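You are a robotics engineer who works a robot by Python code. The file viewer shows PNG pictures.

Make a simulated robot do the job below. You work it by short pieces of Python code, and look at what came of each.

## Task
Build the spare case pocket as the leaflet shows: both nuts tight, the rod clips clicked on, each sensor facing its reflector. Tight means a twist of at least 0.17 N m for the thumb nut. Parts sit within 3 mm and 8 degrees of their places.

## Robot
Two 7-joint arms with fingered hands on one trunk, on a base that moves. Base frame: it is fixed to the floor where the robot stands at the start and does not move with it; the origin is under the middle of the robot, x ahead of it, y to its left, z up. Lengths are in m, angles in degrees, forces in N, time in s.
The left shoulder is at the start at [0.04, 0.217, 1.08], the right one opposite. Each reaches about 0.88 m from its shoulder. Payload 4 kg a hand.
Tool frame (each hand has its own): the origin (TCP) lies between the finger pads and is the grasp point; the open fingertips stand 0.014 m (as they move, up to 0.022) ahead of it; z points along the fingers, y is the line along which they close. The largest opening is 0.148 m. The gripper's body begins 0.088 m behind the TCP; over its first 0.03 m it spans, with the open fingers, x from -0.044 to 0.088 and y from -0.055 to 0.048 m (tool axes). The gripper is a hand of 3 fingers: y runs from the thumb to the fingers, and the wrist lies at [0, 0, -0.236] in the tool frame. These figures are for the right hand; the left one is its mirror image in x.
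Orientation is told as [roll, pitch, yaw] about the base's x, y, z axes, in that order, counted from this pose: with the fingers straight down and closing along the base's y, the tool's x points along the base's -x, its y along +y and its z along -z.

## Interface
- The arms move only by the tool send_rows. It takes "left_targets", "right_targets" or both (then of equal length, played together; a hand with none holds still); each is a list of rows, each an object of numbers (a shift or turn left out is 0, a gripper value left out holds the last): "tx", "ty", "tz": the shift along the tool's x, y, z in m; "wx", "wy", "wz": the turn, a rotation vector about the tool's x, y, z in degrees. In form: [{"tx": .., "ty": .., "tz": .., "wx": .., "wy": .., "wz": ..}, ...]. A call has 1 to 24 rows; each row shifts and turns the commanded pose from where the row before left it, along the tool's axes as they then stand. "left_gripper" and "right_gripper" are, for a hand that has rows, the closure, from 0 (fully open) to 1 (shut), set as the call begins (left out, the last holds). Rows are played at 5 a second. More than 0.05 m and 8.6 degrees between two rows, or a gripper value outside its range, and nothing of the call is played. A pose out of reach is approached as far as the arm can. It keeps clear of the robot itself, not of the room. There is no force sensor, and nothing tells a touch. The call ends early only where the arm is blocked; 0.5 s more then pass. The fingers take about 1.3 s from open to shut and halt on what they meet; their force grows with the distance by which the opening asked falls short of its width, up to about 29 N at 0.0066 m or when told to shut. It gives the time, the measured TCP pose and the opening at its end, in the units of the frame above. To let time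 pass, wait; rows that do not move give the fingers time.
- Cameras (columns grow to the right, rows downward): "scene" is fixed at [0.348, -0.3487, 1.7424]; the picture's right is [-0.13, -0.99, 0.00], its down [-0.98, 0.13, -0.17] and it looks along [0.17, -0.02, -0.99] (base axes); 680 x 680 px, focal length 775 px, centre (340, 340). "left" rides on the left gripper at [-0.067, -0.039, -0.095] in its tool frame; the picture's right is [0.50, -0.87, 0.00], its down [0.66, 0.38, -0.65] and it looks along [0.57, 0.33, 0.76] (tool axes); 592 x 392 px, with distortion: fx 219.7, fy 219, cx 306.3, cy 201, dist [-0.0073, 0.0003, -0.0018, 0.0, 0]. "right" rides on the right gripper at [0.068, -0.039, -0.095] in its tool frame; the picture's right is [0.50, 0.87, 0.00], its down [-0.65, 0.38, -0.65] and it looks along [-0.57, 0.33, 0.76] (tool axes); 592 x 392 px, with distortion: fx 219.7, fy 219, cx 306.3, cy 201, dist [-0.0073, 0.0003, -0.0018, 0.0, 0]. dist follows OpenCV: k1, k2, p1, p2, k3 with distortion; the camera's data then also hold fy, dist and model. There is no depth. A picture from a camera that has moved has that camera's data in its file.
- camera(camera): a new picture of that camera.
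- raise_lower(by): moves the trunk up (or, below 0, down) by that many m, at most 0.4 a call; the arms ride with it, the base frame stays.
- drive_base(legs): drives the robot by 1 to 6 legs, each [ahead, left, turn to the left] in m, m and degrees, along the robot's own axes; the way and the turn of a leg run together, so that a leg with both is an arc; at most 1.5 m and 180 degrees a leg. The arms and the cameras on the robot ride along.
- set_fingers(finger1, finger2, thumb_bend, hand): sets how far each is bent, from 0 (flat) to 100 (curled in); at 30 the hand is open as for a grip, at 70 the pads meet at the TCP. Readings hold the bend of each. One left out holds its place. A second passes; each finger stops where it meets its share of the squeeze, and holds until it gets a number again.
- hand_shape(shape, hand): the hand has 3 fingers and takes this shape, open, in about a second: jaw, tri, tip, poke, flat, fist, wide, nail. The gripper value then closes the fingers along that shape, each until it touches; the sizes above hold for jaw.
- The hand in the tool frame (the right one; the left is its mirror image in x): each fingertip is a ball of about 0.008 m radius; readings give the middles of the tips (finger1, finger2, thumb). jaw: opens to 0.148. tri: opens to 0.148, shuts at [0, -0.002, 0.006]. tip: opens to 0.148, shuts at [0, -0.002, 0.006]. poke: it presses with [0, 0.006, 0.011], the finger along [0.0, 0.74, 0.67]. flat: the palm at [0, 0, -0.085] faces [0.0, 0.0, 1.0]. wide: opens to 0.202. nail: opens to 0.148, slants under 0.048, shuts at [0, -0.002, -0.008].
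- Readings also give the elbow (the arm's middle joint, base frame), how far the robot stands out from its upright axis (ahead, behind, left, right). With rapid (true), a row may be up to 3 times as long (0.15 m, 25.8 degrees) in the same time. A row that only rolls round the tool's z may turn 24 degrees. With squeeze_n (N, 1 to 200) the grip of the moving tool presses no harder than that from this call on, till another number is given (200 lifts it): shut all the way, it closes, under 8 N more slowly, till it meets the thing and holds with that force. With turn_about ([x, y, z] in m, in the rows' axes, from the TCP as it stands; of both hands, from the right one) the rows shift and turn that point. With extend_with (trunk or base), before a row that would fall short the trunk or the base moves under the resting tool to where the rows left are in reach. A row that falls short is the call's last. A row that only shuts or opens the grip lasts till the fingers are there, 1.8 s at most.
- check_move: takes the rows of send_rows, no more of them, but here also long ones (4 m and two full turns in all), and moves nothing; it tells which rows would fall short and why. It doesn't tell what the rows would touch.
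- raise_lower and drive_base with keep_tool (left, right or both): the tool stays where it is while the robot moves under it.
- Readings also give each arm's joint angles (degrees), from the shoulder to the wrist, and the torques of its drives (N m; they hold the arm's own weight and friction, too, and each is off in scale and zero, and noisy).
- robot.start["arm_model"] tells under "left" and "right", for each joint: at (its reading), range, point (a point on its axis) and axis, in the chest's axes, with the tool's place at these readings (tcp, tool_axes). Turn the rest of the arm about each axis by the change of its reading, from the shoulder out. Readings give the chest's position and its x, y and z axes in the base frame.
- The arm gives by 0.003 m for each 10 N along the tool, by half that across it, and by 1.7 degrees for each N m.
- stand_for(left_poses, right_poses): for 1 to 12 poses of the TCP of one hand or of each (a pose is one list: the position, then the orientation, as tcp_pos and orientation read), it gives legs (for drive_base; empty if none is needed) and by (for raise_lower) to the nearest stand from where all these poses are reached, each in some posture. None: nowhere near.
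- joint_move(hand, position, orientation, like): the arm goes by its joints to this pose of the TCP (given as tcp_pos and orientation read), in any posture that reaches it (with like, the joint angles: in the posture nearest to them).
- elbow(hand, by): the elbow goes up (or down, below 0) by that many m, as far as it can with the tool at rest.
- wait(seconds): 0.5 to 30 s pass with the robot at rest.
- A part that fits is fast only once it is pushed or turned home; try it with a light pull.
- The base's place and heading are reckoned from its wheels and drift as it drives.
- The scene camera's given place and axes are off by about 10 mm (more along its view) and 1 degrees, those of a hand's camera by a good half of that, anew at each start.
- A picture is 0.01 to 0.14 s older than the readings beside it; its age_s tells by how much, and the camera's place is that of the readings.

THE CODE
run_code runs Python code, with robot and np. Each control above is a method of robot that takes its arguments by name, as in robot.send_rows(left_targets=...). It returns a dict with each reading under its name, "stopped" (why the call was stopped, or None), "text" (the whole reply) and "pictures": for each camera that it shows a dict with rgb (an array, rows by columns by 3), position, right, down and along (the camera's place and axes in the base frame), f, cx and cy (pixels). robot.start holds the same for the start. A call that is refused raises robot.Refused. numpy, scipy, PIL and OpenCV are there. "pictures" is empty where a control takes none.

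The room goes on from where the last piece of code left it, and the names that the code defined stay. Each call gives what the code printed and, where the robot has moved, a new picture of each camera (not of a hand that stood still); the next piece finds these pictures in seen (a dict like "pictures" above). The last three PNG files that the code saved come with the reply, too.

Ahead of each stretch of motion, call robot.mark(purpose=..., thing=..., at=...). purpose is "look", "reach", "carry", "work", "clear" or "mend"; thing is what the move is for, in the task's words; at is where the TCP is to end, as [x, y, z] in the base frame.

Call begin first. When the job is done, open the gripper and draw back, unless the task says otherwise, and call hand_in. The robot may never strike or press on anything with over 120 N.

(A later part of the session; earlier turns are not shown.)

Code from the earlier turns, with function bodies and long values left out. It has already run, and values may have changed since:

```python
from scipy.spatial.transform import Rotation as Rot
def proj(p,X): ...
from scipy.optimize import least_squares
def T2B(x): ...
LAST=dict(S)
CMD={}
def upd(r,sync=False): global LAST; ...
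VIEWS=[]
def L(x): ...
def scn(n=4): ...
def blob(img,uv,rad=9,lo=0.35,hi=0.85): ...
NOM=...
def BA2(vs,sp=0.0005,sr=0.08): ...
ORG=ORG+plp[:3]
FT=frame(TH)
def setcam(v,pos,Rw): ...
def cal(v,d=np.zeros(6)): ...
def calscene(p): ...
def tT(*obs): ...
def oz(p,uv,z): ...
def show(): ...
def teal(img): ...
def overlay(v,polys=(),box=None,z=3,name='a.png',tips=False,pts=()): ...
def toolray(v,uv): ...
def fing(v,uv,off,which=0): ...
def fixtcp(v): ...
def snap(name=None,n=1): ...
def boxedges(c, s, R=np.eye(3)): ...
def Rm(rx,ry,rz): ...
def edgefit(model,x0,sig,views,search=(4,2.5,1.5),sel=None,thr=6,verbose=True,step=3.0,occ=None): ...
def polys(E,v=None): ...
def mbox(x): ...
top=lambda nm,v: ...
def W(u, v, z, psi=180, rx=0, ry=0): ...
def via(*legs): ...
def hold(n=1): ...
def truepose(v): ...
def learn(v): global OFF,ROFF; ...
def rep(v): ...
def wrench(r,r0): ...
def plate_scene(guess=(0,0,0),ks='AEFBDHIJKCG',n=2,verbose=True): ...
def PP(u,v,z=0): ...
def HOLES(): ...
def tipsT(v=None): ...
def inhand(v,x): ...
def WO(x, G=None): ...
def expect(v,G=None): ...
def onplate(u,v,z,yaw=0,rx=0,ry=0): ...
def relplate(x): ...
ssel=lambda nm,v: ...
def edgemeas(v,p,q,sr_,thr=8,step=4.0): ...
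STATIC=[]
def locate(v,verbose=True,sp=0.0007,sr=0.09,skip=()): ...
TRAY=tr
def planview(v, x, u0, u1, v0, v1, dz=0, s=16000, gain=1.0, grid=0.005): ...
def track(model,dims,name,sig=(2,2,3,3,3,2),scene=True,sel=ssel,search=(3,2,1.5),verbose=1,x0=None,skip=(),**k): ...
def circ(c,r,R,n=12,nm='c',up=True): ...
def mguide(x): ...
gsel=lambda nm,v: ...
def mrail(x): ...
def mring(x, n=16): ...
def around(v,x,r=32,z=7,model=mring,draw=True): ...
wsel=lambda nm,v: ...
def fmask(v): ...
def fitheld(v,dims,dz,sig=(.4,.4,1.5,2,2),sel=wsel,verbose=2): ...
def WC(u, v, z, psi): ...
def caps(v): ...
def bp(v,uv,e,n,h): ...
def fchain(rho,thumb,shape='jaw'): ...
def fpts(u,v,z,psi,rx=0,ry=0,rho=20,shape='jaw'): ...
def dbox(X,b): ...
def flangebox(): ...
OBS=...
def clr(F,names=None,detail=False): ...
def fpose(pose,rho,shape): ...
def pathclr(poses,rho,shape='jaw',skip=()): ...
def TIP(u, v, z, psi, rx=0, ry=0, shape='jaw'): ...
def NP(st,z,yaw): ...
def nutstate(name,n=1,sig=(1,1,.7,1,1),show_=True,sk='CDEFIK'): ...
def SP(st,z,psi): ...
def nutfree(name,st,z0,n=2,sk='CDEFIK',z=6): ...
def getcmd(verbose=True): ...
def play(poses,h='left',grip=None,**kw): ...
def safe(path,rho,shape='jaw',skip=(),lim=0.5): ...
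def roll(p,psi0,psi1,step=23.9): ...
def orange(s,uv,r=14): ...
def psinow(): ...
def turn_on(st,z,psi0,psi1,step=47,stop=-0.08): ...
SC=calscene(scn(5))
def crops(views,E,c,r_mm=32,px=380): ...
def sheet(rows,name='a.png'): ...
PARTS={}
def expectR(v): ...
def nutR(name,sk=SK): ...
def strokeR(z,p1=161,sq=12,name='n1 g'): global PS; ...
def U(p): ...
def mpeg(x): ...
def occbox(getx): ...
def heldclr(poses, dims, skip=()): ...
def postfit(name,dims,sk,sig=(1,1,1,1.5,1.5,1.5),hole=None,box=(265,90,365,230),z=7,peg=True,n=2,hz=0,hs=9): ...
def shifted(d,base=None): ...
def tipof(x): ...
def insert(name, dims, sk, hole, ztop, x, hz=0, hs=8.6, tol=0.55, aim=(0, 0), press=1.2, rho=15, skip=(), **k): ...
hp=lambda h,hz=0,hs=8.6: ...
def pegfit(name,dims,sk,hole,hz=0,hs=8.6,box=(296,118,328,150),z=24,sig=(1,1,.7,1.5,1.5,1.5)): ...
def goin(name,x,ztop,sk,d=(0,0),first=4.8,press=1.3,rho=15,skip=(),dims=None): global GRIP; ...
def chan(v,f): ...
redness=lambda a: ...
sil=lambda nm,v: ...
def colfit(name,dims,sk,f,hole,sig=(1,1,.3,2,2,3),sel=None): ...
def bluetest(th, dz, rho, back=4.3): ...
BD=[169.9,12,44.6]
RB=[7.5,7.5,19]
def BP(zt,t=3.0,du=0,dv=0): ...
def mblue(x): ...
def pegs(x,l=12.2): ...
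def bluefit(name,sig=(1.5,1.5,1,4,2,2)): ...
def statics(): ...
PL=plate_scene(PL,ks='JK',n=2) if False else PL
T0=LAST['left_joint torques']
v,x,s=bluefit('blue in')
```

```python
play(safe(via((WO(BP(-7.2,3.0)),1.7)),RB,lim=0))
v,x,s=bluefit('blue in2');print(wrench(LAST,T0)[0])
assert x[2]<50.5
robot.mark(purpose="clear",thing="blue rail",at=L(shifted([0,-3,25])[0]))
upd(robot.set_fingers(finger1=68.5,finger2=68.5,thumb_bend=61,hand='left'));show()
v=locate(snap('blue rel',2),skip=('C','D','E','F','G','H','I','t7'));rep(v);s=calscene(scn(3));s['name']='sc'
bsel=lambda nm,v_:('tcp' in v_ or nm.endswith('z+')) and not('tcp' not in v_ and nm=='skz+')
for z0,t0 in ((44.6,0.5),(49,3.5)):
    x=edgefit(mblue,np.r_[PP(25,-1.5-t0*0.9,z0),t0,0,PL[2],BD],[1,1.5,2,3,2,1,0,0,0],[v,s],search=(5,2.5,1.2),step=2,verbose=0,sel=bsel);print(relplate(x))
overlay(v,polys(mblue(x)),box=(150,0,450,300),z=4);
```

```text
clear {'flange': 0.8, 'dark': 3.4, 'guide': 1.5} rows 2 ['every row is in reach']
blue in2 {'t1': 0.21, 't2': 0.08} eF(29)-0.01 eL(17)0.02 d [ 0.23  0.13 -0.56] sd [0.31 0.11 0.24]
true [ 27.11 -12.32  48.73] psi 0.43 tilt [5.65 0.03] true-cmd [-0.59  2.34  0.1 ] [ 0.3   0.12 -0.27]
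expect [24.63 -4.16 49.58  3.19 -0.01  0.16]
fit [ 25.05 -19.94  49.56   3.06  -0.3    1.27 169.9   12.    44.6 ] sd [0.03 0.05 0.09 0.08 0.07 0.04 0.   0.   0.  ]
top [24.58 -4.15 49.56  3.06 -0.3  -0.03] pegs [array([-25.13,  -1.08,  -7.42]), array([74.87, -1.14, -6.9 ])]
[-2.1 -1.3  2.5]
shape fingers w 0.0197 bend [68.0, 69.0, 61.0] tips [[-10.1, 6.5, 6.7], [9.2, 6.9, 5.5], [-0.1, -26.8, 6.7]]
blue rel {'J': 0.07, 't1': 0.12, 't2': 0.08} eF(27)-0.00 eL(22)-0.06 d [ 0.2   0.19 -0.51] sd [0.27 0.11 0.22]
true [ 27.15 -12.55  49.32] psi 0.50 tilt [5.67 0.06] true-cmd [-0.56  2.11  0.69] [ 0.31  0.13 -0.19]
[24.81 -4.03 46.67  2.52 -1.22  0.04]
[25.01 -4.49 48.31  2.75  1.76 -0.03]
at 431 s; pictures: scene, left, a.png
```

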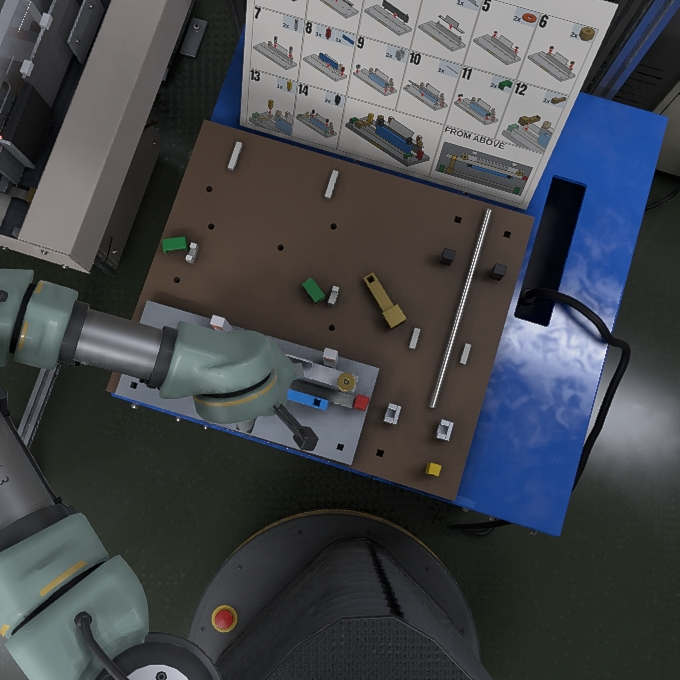

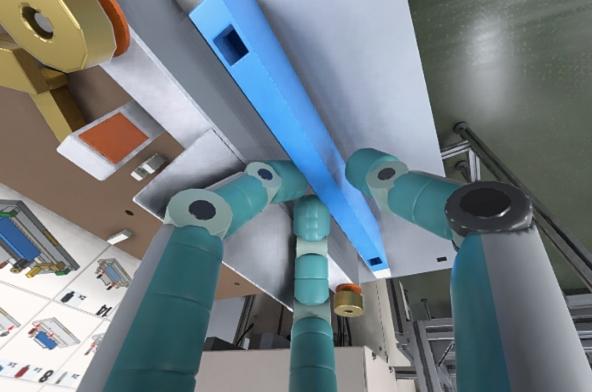

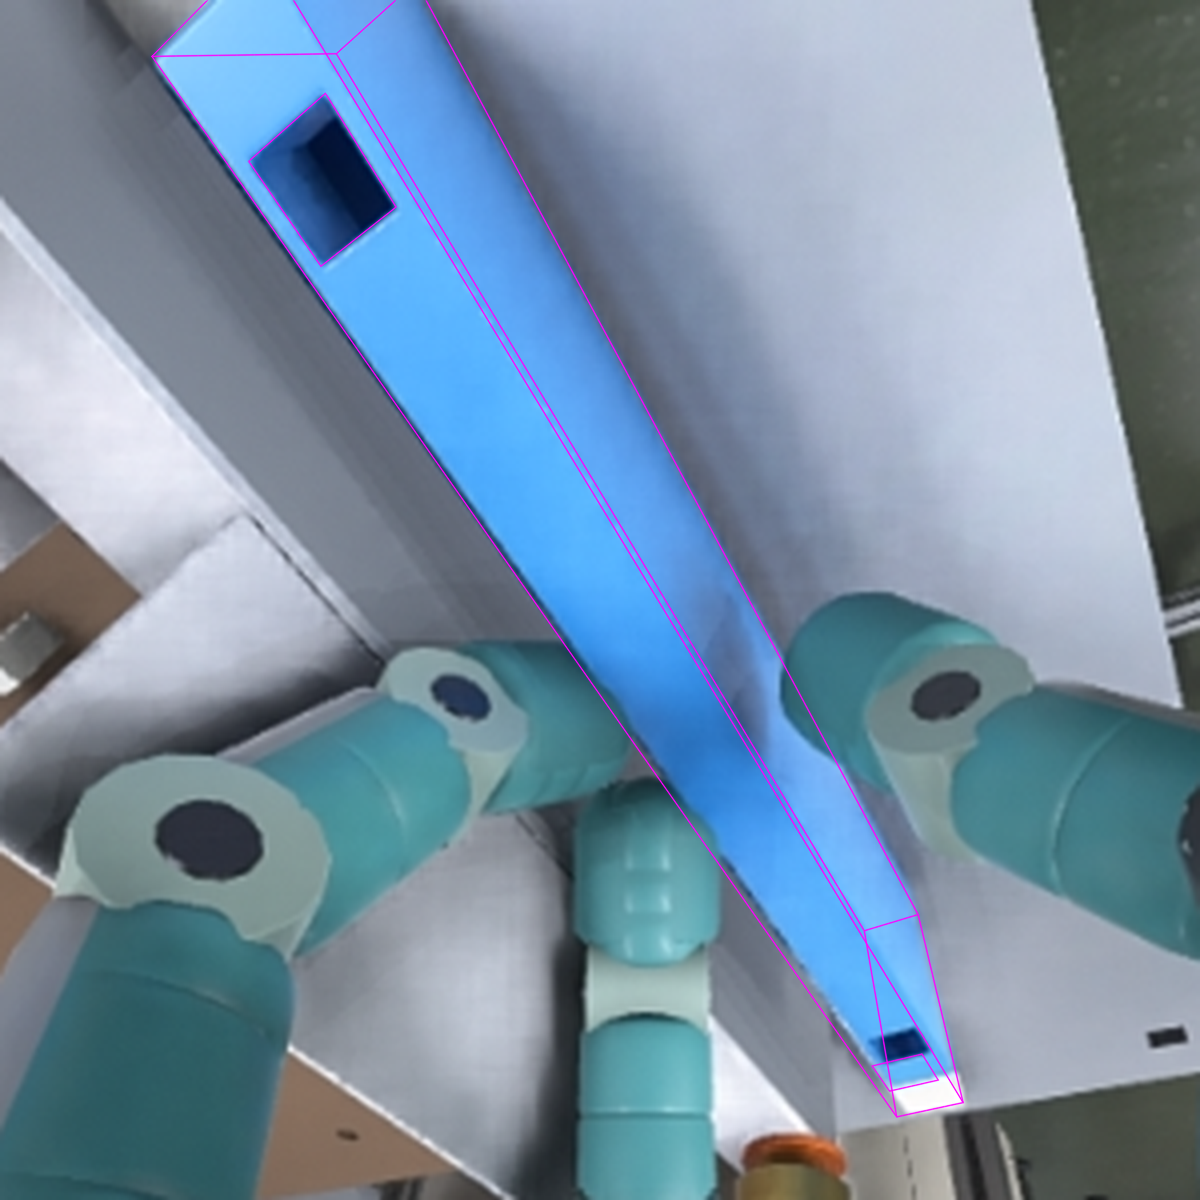

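```python
play(via((shifted([0,0.3,7]),4),(shifted([0,0,17]),6)))
c0=CMD['left'];upd(robot.raise_lower(by=0.05));print(LAST['text'].split('\n')[0:3],LAST['chest position'],LAST['left_joint angles'])
CMD['left']=getcmd();print((CMD['left'][0]-c0[0])*1e3,np.degrees(Rot.from_matrix(CMD['left'][1]@c0[1].T).as_rotvec()))
v=locate(snap('blue left',2),skip=('C','D','E','F','G','H','I'));rep(v);s=calscene(scn(3));s['name']='sc'
x=edgefit(mblue,np.r_[PP(25,-1.5,44.6),0,0,PL[2],BD],[1,1.5,2,3,2,1,0,0,0],[v,s],search=(4,2.5,1.2),step=2,verbose=0,sel=bsel);print(relplate(x));xblue=x
overlay(v,polys(mblue(x)),z=3,name='b.png');print(plate_scene(PL,ks='JK',n=1))
VN={v_['name']:v_ for v_ in VIEWS}
sheet([crops([VN[n] for n in ('n1 over','n1 on2','pre red','red home')],None,[192.5,0.7,-3],r_mm=24,px=470),crops([VN[n] for n in ('n1 on2','n1 g11','r2 over','w2 left')],None,[262.8,1.3,-3],r_mm=24,px=470)[:1]+crops([VN[n] for n in ('n1 g11','r2 over','w2 left')],None,[192.5,0.7,-3],r_mm=24,px=470)])
```

```text
['time: 433.1', 'left_tcp_pos: [0.4681, -0.2736, 0.8521]', 'left_orientation: [5.7, -0.1, -114.9]'] [-0.0003, -0.2941, 1.2005] [66.8, 87.5, -95.8, 141.1, -144.9, 86.4, -118.1]
10 cmd-meas [-0.04 -0.65  0.99] [-0.38  0.04  0.1 ] rms 0.92
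[ 1.5966 -0.3213 51.53  ] [ 0.0722  0.0053 -0.282 ]
blue left {'t1': 0.1, 't2': 0.98, 't3': 1.3, 't8': 0.36} eF(37)-0.03 eB(15)-0.42 eL(17)0.01 d [-1.53 -0.72 -0.92] sd [0.33 0.18 0.22]
true [ 27.83 -12.52 114.17] psi 0.37 tilt [5.64 0.34] true-cmd [ 0.51  0.55 -2.99] [ 0.32  0.36 -0.02]
[25.04 -1.7  42.74 -0.15  0.87  0.05]
few holes
None
at 433 s; pictures: scene, right, left, b.png, a.png
```

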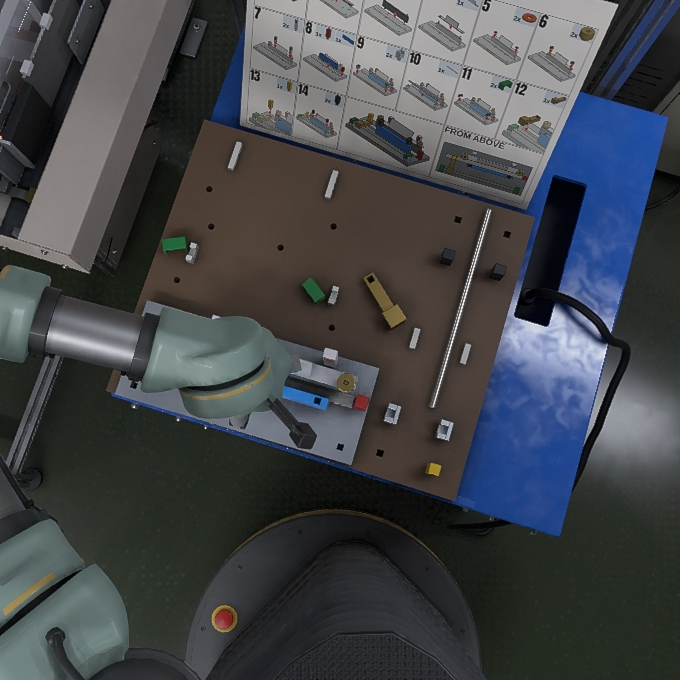

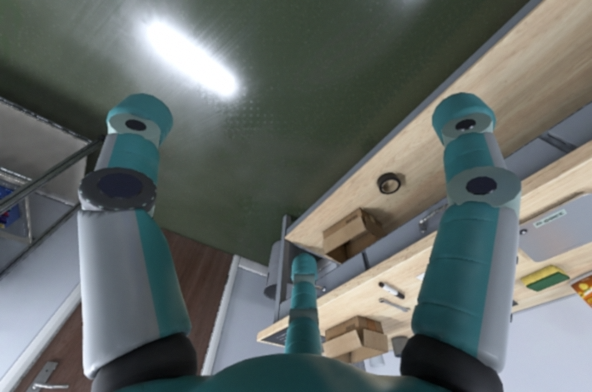

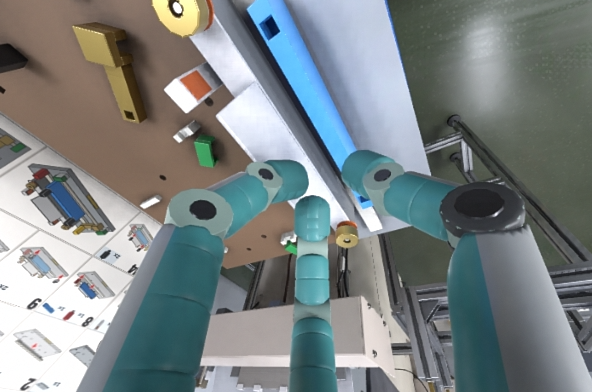

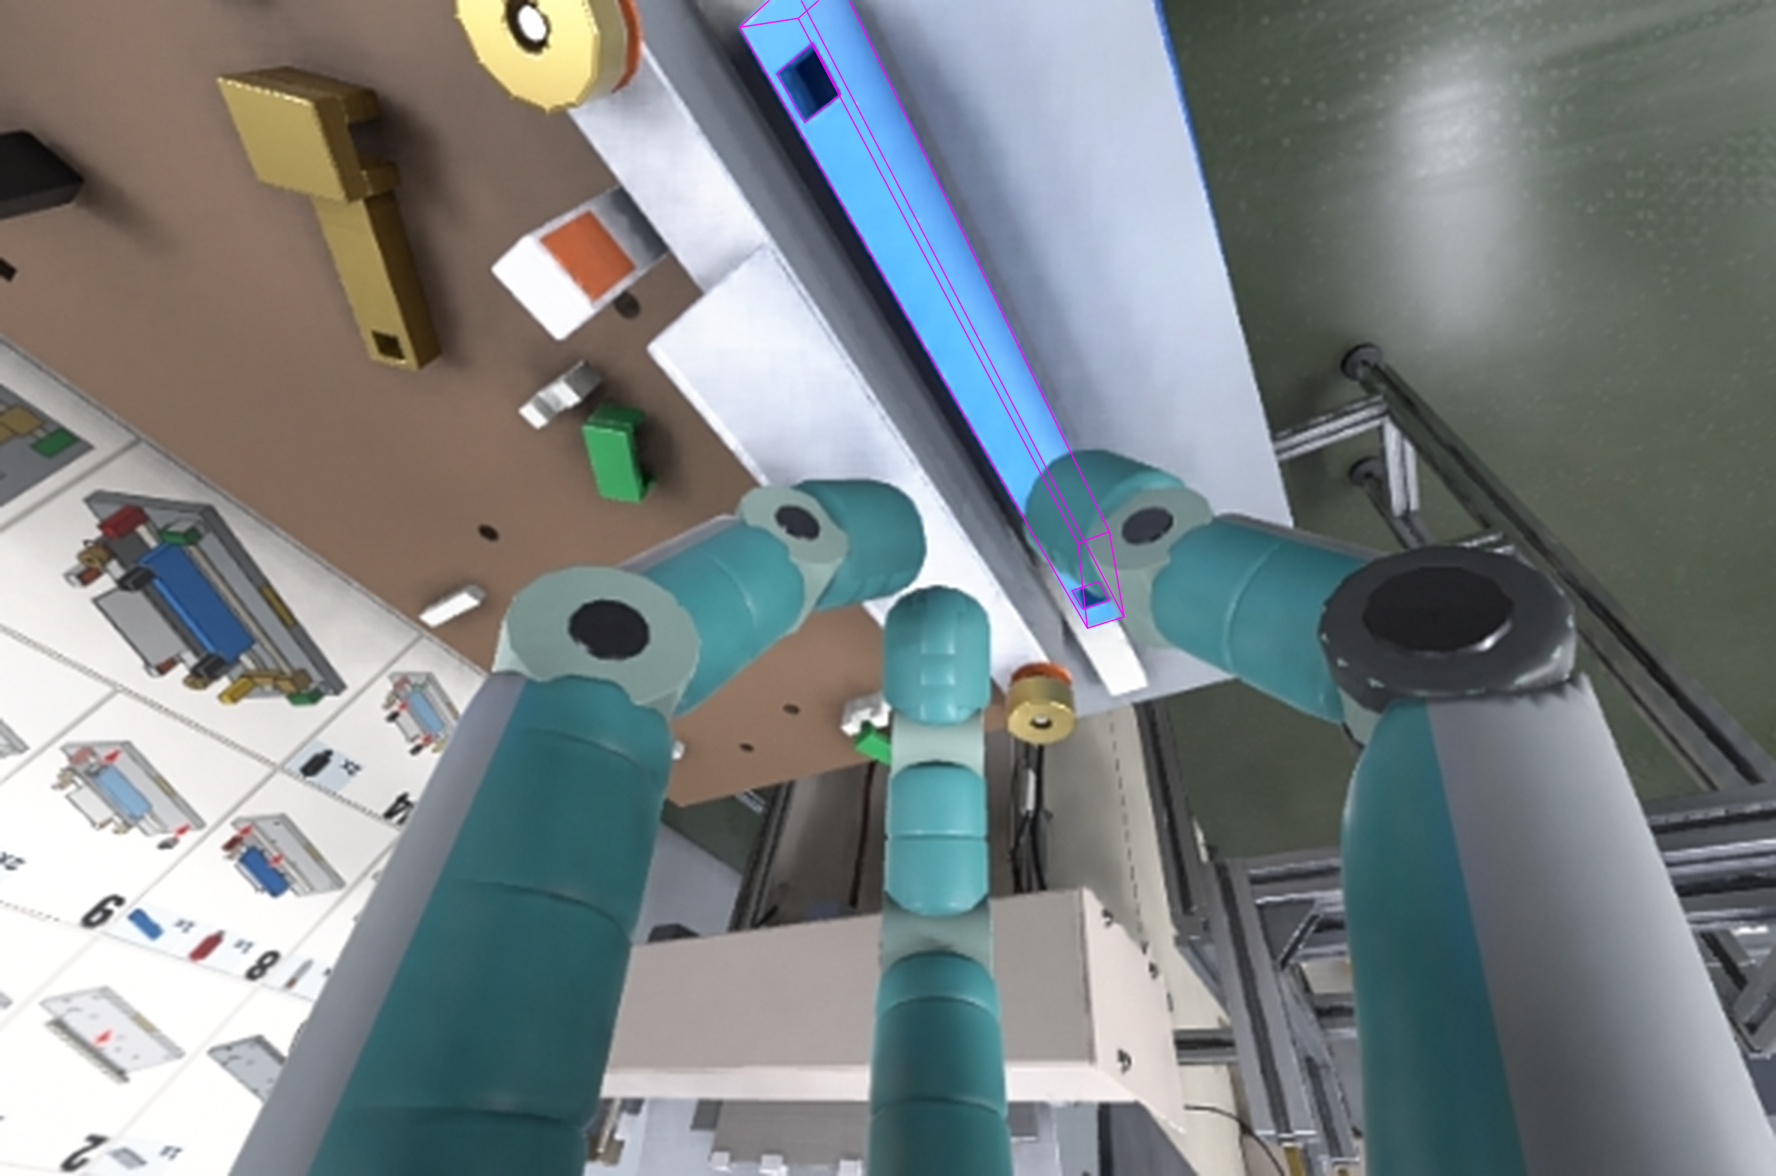

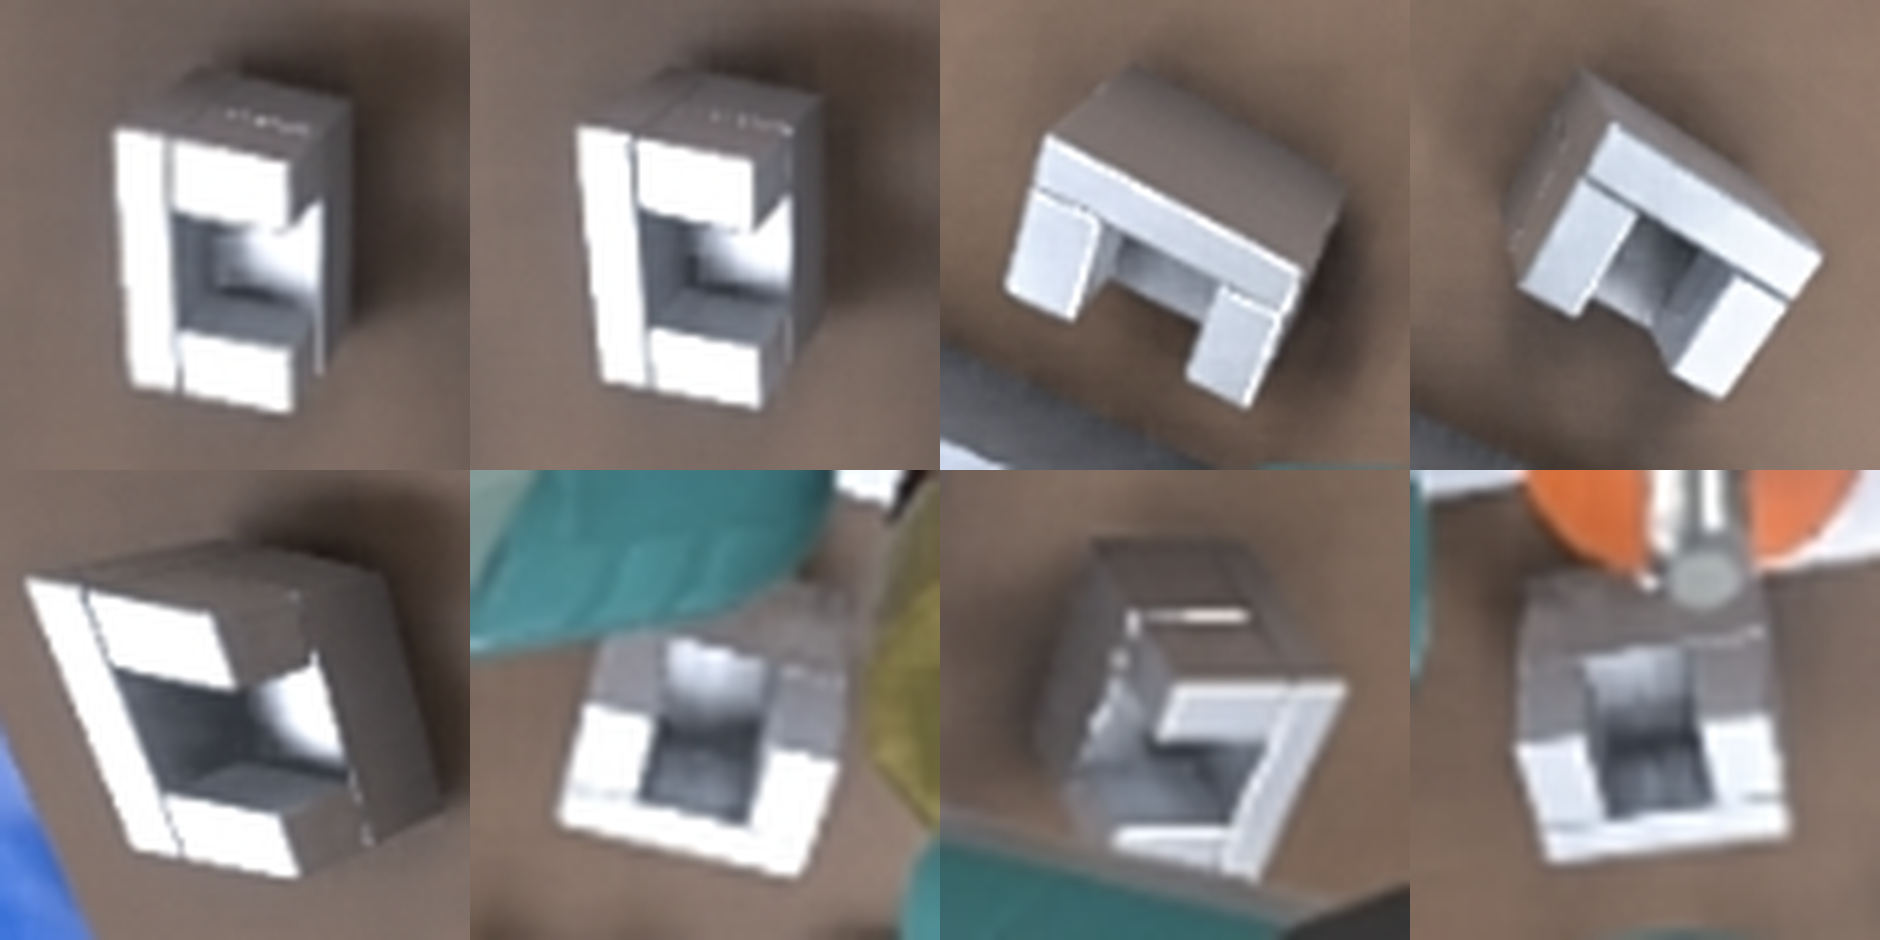

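```python
OBS['blueP']=np.r_[onplate(25,-1.5,44.6),170,12,44.6]
def mhold(x):
    # u,v,z,rx,ry,yaw | L,W,H | peg a,l | wall, slot width, slot depth ; wall at +u
    R=Rm(*x[3:6]);o=np.array(x[:3]);Ln,Wd,H=x[6:9];wl,sw,sd=x[11:14];P=lambda *a:o+R@np.array(a,float);U_,V_,Z=R.T;a=Ln/2;b=Wd/2;c=sw/2
    E=[e for e in mbox(x[:9]) if e[4]!='u-z+']
    for s_ in(-1,1):
        E+=[(P(-a,s_*c,0),P(-a,s_*b,0),Z,-U_,'ce z+'),(P(-a,s_*c,0),P(a-wl,s_*c,0),Z,-s_*V_,'ci z+'),(P(-a,s_*c,0),P(-a,s_*c,-sd),-U_,-U_,'cv')]
    E+=[(P(a-wl,-c,0),P(a-wl,c,0),Z,-U_,'wi z+'),(P(-a,-c,-sd),P(-a,c,-sd),-U_,-U_,'fl')]
    return E
HD0=[16,24,25,8,12.2,4.7,10.8,11];rows=[]
for k,x0,ns in (('h1',[192.5,0.7,7.5,0,0,.5],('n1 over','n1 on2','pre red','red home','r2 over')),('h2',[262.8,1.3,7.5,0,0,.5],('n1 on2','n1 over','r2 home','r2 over','n1 on'))):
    vs=[VN[n] for n in ns]
    x=edgefit(mhold,np.r_[x0,HD0],[1,1,1,0,0,2,1,1,1,0,0,1,1,2],vs+[SC],search=(2.5,1.5,1.2),step=1.5,thr=5,sel=ssel);PARTS[k]=x
    rows.append(crops(vs,mhold(x),[x[0],x[1],-3],r_mm=22,px=380))
sheet(rows)
```

```text
fit [192.65   0.62   7.87   0.     0.     0.7   15.68  23.71  25.53   8.    12.2    4.65  11.02  12.92] sd [0.02 0.01 0.03 0.   0.   0.11 0.03 0.04 0.2  0.   0.   0.04 0.04 0.17]
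fit [262.44   1.25   8.07   0.     0.     0.7   15.88  23.68  25.55   8.    12.2    4.85  11.    12.14] sd [0.04 0.02 0.04 0.   0.   0.13 0.05 0.04 0.14 0.   0.   0.06 0.05 0.08]
at 433 s; pictures: a.png
```

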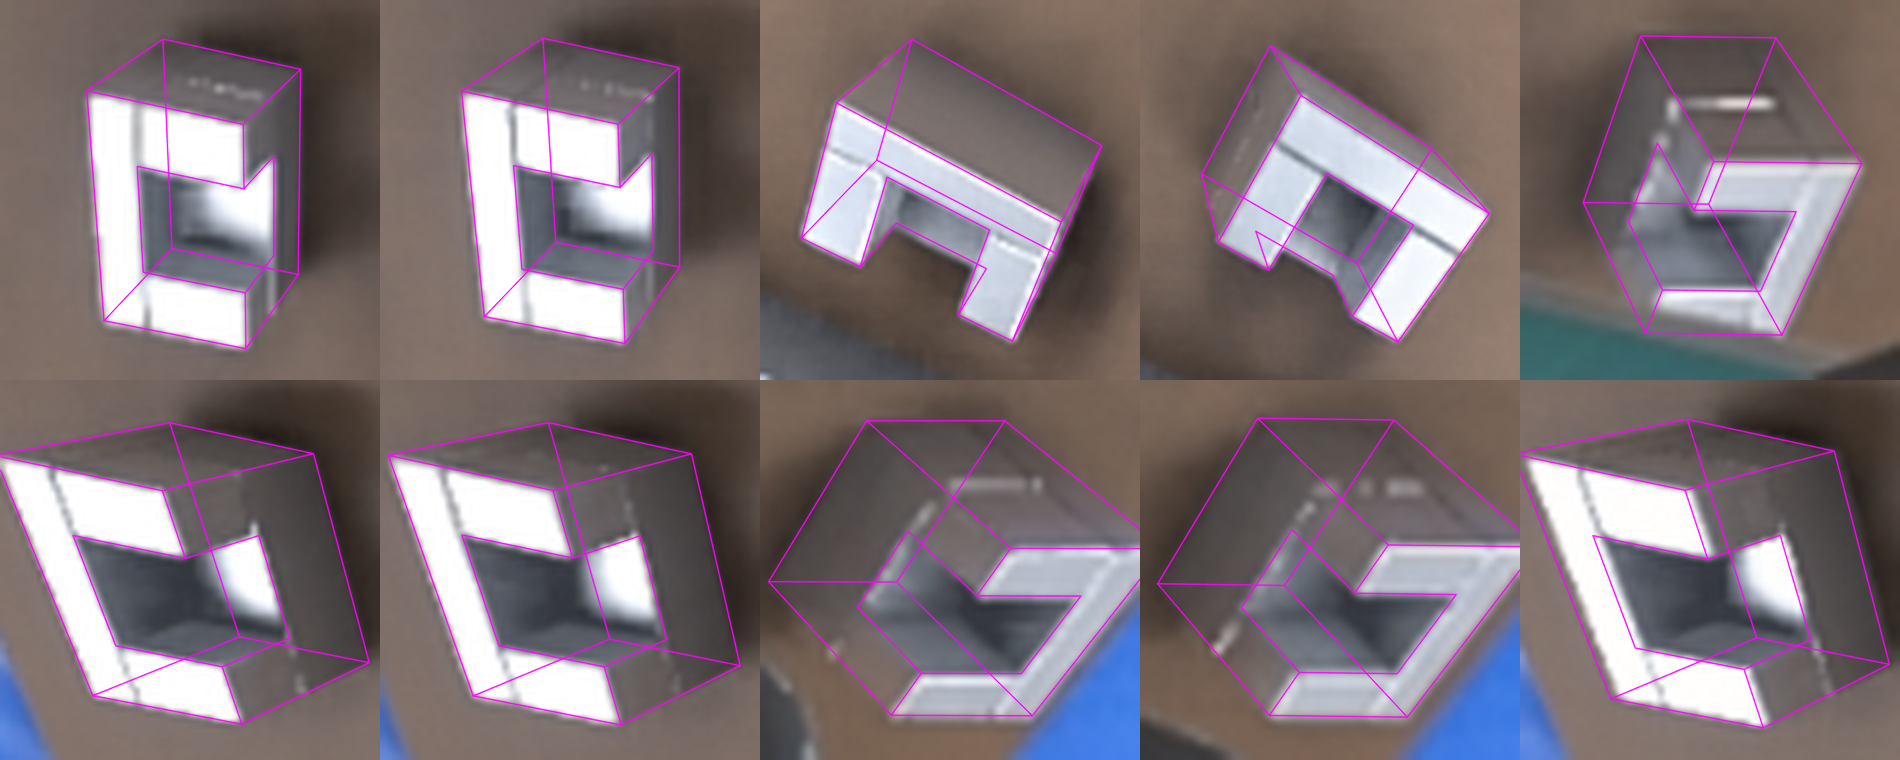

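```python
HD=[15.8,23.7,25.4,8,12.2,4.8,11,12.4]
OBS['h1']=np.r_[192.65,0.62,7.9,0,0,.7,HD[:3]];OBS['h2']=np.r_[262.45,1.25,8,0,0,.7,HD[:3]]
OFF=np.array([0.8,0.5,-2.0]);ROFF=np.array([0.2,0.2,0])
robot.mark(purpose="reach",thing="rod holder",at=L(TIP(188.7,0.6,-2,90.7)[0]))
path=via((W(120,-22,108,45,2),40),(W(182,-6,80,80),35),(TIP(188.7,0.6,22,90.7),28))
print(clr(fpose(TIP(188.7,0.6,-2,90.7),24.3,'jaw'),detail=False))
play(safe(path,24.3),grip=0.78,squeeze_n=200);show();print(LAST['left_joint angles'])
v=locate(snap('pre h1',2),skip=('C','D','E','F','G','H','I'));rep(v)
x=edgefit(mhold,np.r_[OBS['h1'][:6],HD],[1,1,.3,0,0,1.5]+[0]*8,[v],search=(3,2,1.2),step=1.5)
overlay(v,polys(mhold(x)),box=(220,80,400,260),z=5,tips=True);
```

```text
4.3
clear {'flange': 20.7, 'guide': 21.8, 'plate': 19.3, 'h1': 10.6, 'nutR': 19.7, 'redI': 13.1} rows 13 ['every row is in reach']
shape jaw w 0.0299 bend [61.0, 61.0, 62.0] tips [[-20.5, 11.7, 6.0], [21.3, 12.0, 6.0], [0.1, -23.9, 6.3]]
[51.5, 54.2, -82.8, 121.1, -150.9, 96.7, -23.1]
pre h1 {'t3': 0.48, 't7': 0.63} eF(22)-0.08 eR(10)-0.03 eB(60)-0.01 eL(3)0.01 d [-0.76 -0.31  0.13] sd [0.11 0.12 0.19]
true [187.94   1.76  28.2 ] psi 90.55 tilt [-0.35 -0.19] true-cmd [ 0.04  1.66 -1.4 ] [-0.15  0.01 -0.16]
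fit [192.66   0.33   7.66   0.     0.     0.88  15.8   23.7   25.4    8.    12.2    4.8   11.    12.4 ] sd [0.07 0.13 0.21 0.   0.   0.28 0.   0.   0.   0.   0.   0.   0.   0.  ]
at 436 s; pictures: scene, left, a.png
```

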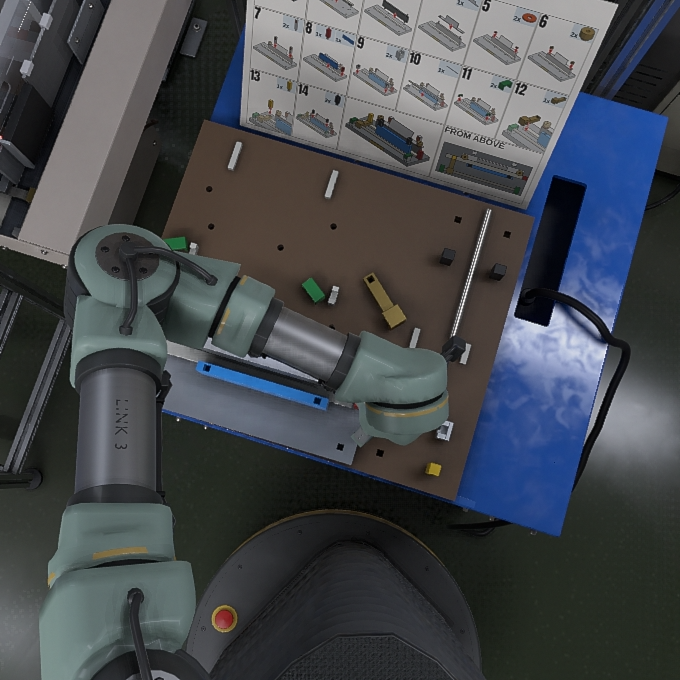

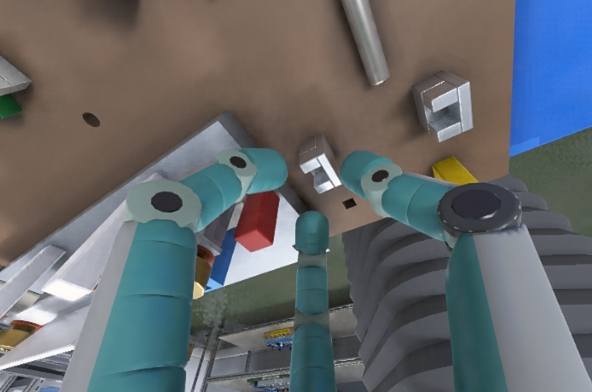

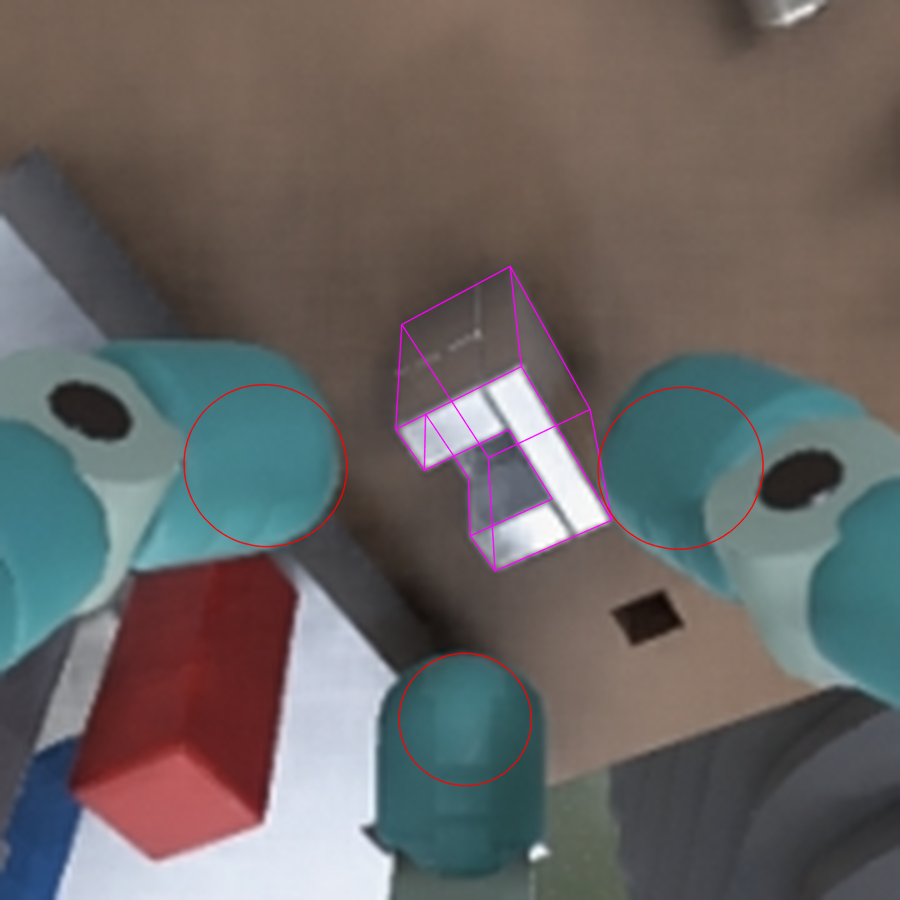

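```python
learn(v);SKP=('C','D','E','F','G','H','I')
play(safe(via((TIP(188.8,0.45,-1,90.7),8)),24.3))
play(hold(1),grip=1.0,squeeze_n=12);show()
vg=locate(snap('h1 grip',1),skip=SKP);rep(vg)
xg=edgefit(mhold,np.r_[x[:6],HD],[1,1,.1,1.5,1.5,2]+[0]*8,[vg],search=(3,2,1.2),step=1.5);GRIP=inhand(vg,xg);print(GRIP[0])
robot.mark(purpose="carry",thing="rod holder",at=L(TIP(*PP(-136,-47,17),271.3)[0]))
del OBS['h1']
play(safe(via((shifted([0,0,16]),5.4),(shifted([0,-10,42]),14)),18));show()
v=locate(snap('h1 up',2),skip=SKP);rep(v);xe=np.r_[expect(v),HD];print(xe[:6].round(2))
x=edgefit(mhold,xe,[1.5,1.5,.4,3,3,3]+[0]*8,[v],search=(3,2,1.2),step=1.2,verbose=2,occ=occbox(lambda:xe) and None)
GRIP=inhand(v,x);print(GRIP[0]);sheet([[overlay(v,box=(270,125,360,235),z=9,name=None),overlay(v,polys(mhold(x))+polys(mpeg(x[:11])[12:]),box=(270,125,360,235),z=9,name=None)]])
```

```text
clear {'guide': 19.8, 'plate': 5.6, 'h1': 4.2, 'h2': 21.8, 'rod': 20.9, 'nutR': 22.6, 'redI': 14.0} rows 3 ['every row is in reach']
shape jaw w 0.0184 bend [68.0, 66.0, 65.0] tips [[-9.8, 9.0, 5.0], [13.1, 8.4, 4.9], [-0.1, -16.8, 6.2]]
h1 grip {'t3': 0.2, 't7': 0.74} eF(23)-0.01 eR(11)-0.02 eB(45)0.08 d [-0.3   1.16  0.79] sd [0.11 0.1  0.16]
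true [189.06  -0.37   5.29] psi 91.09 tilt [-0.04 -0.06] true-cmd [ 0.3   0.84 -0.71] [-0.18 -0.05  0.23]
fit [192.43   1.01   7.66  -3.7   -0.6   -5.62  15.8   23.7   25.4    8.    12.2    4.8   11.    12.4 ] sd [0.05 0.08 0.1  0.34 0.17 0.25 0.   0.   0.   0.   0.   0.   0.   0.  ]
[-1.3221 -3.3985 -2.3613]
clear {'dark': 24.5, 'guide': 19.8, 'plate': 9.4, 'nutR': 21.3, 'redI': 11.2} rows 5 ['every row is in reach']
shape jaw w 0.0165 bend [66.0, 70.0, 66.0] tips [[-13.7, 7.4, 6.1], [9.0, 4.5, 2.4], [-0.1, -13.2, 4.1]]
h1 up {'t3': 0.02} eF(26)0.01 eR(11)0.00 eB(72)-0.00 eL(4)-0.01 d [ 0.36 -0.6  -0.04] sd [0.1  0.13 0.18]
true [189.32 -10.85  45.72] psi 91.04 tilt [ 0.13 -0.03] true-cmd [ 0.56  0.37 -2.28] [-0.01 -0.02  0.18]
[192.69  -9.47  48.09  -3.54  -0.55  -5.67]
fit [192.82  -9.85  48.01  -4.46  -4.07  -8.61  15.8   23.7   25.4    8.    12.2    4.8   11.    12.4 ] sd [0.34 0.27 0.39 0.35 1.59 1.24 0.   0.   0.   0.   0.   0.   0.   0.  ]
  h1 up:v+z-(5)-0.03 h1 up:v+z+(3)-0.13 h1 up:u-v+(2)0.97 h1 up:u+v-(1)-0.33 h1 up:u+v+(3)-0.08 h1 up:ci z+(2)-0.27
[-0.9348 -3.5206 -2.2835]
at 441 s; pictures: scene, left, a.png
```

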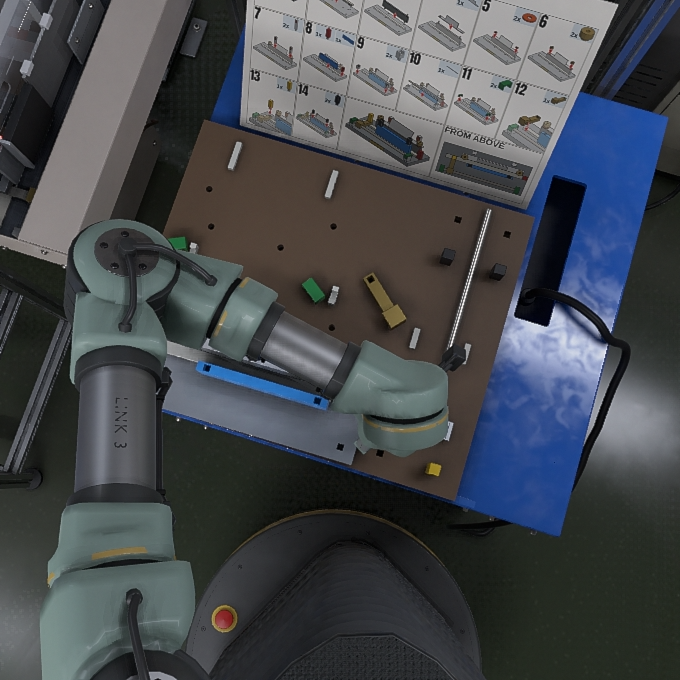

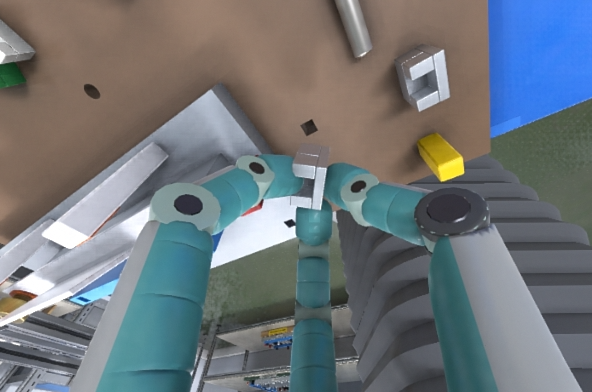

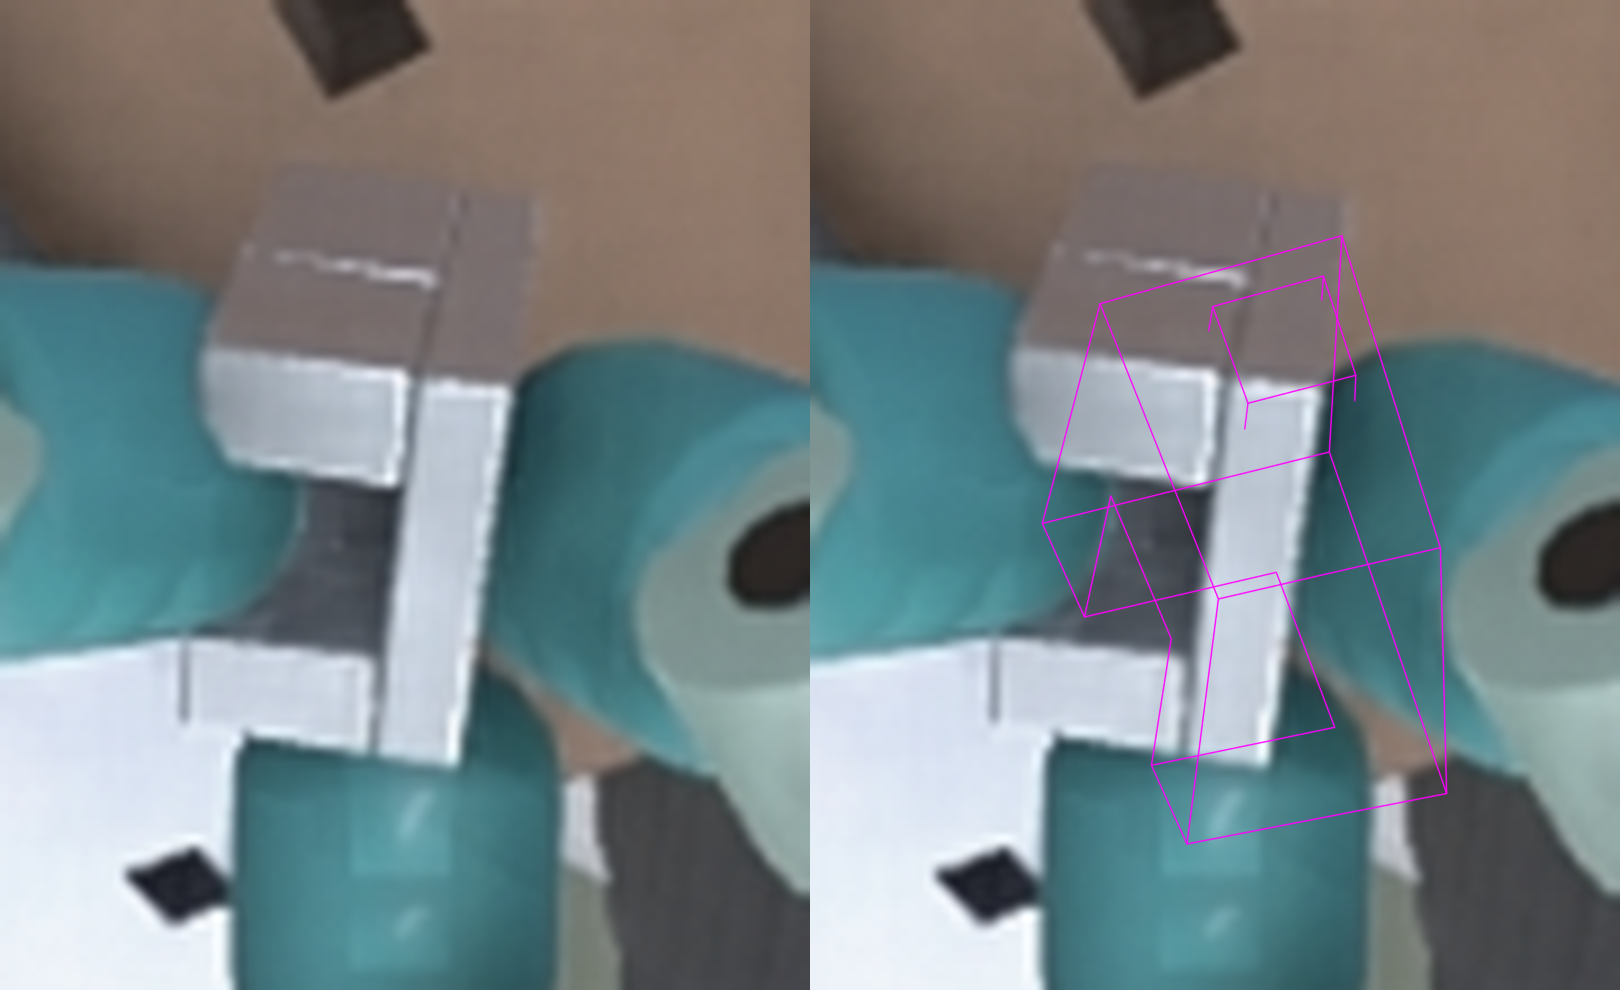

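```python
def pnp(v,loc,uv,x0):
    def res(x):
        X=np.array(x[:3])+np.array(loc,float)@Rm(*x[3:6]).T;return np.r_[(proj(v,ORG+X/1e3@FT.T)-uv).ravel(),(x[2]-x0[2])/1.0]
    o=least_squares(res,np.array(x0,float));print('pnp',o.x.round(2),np.abs(o.fun).max().round(2));return o.x
a,b=7.9,11.85
uv=(np.array([(512,385),(460,765),(205,345),(183,725),(535,200),(280,165)])+.5)/9-.5+[270,125]
x0=pnp(v,[(a,b,0),(a,-b,0),(-a,b,0),(-a,-b,0),(a,b,-25.4),(-a,b,-25.4)],uv,np.r_[xe[:3],0,0,-35])
x=edgefit(mhold,np.r_[x0,HD],[1.5,1.5,1,3,3,3]+[0]*8,[v],search=(2,1.2),step=1.2,verbose=2,thr=4)
GRIP=inhand(v,x);print(GRIP[0]);sheet([[overlay(v,box=(270,125,360,235),z=9,name=None),overlay(v,polys(mhold(x))+polys(mpeg(x[:11])[12:]),box=(270,125,360,235),z=9,name=None,tips=True)]])
```

```text
pnp [190.93  -1.34  47.9   -5.58  -7.15 -32.6 ] 0.45
fit [190.98  -1.07  48.3   -4.75  -6.3  -33.95  15.8   23.7   25.4    8.    12.2    4.8   11.    12.4 ] sd [0.13 0.25 0.38 0.54 0.54 0.37 0.   0.   0.   0.   0.   0.   0.   0.  ]
  h1 up:v-z+(3)0.69 h1 up:v+z-(2)0.30 h1 up:v+z+(13)0.06 h1 up:u+z+(2)-0.07 h1 up:u-v+(11)0.23 h1 up:u+v+(10)-0.20 h1 up:ce z+(3)-0.14 h1 up:ci z+(6)0.05 h1 up:ci z+(4)-0.26 h1 up:wi z+(9)-0.04
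[-9.7516 -1.8409 -2.5569]
at 441 s; pictures: a.png
```

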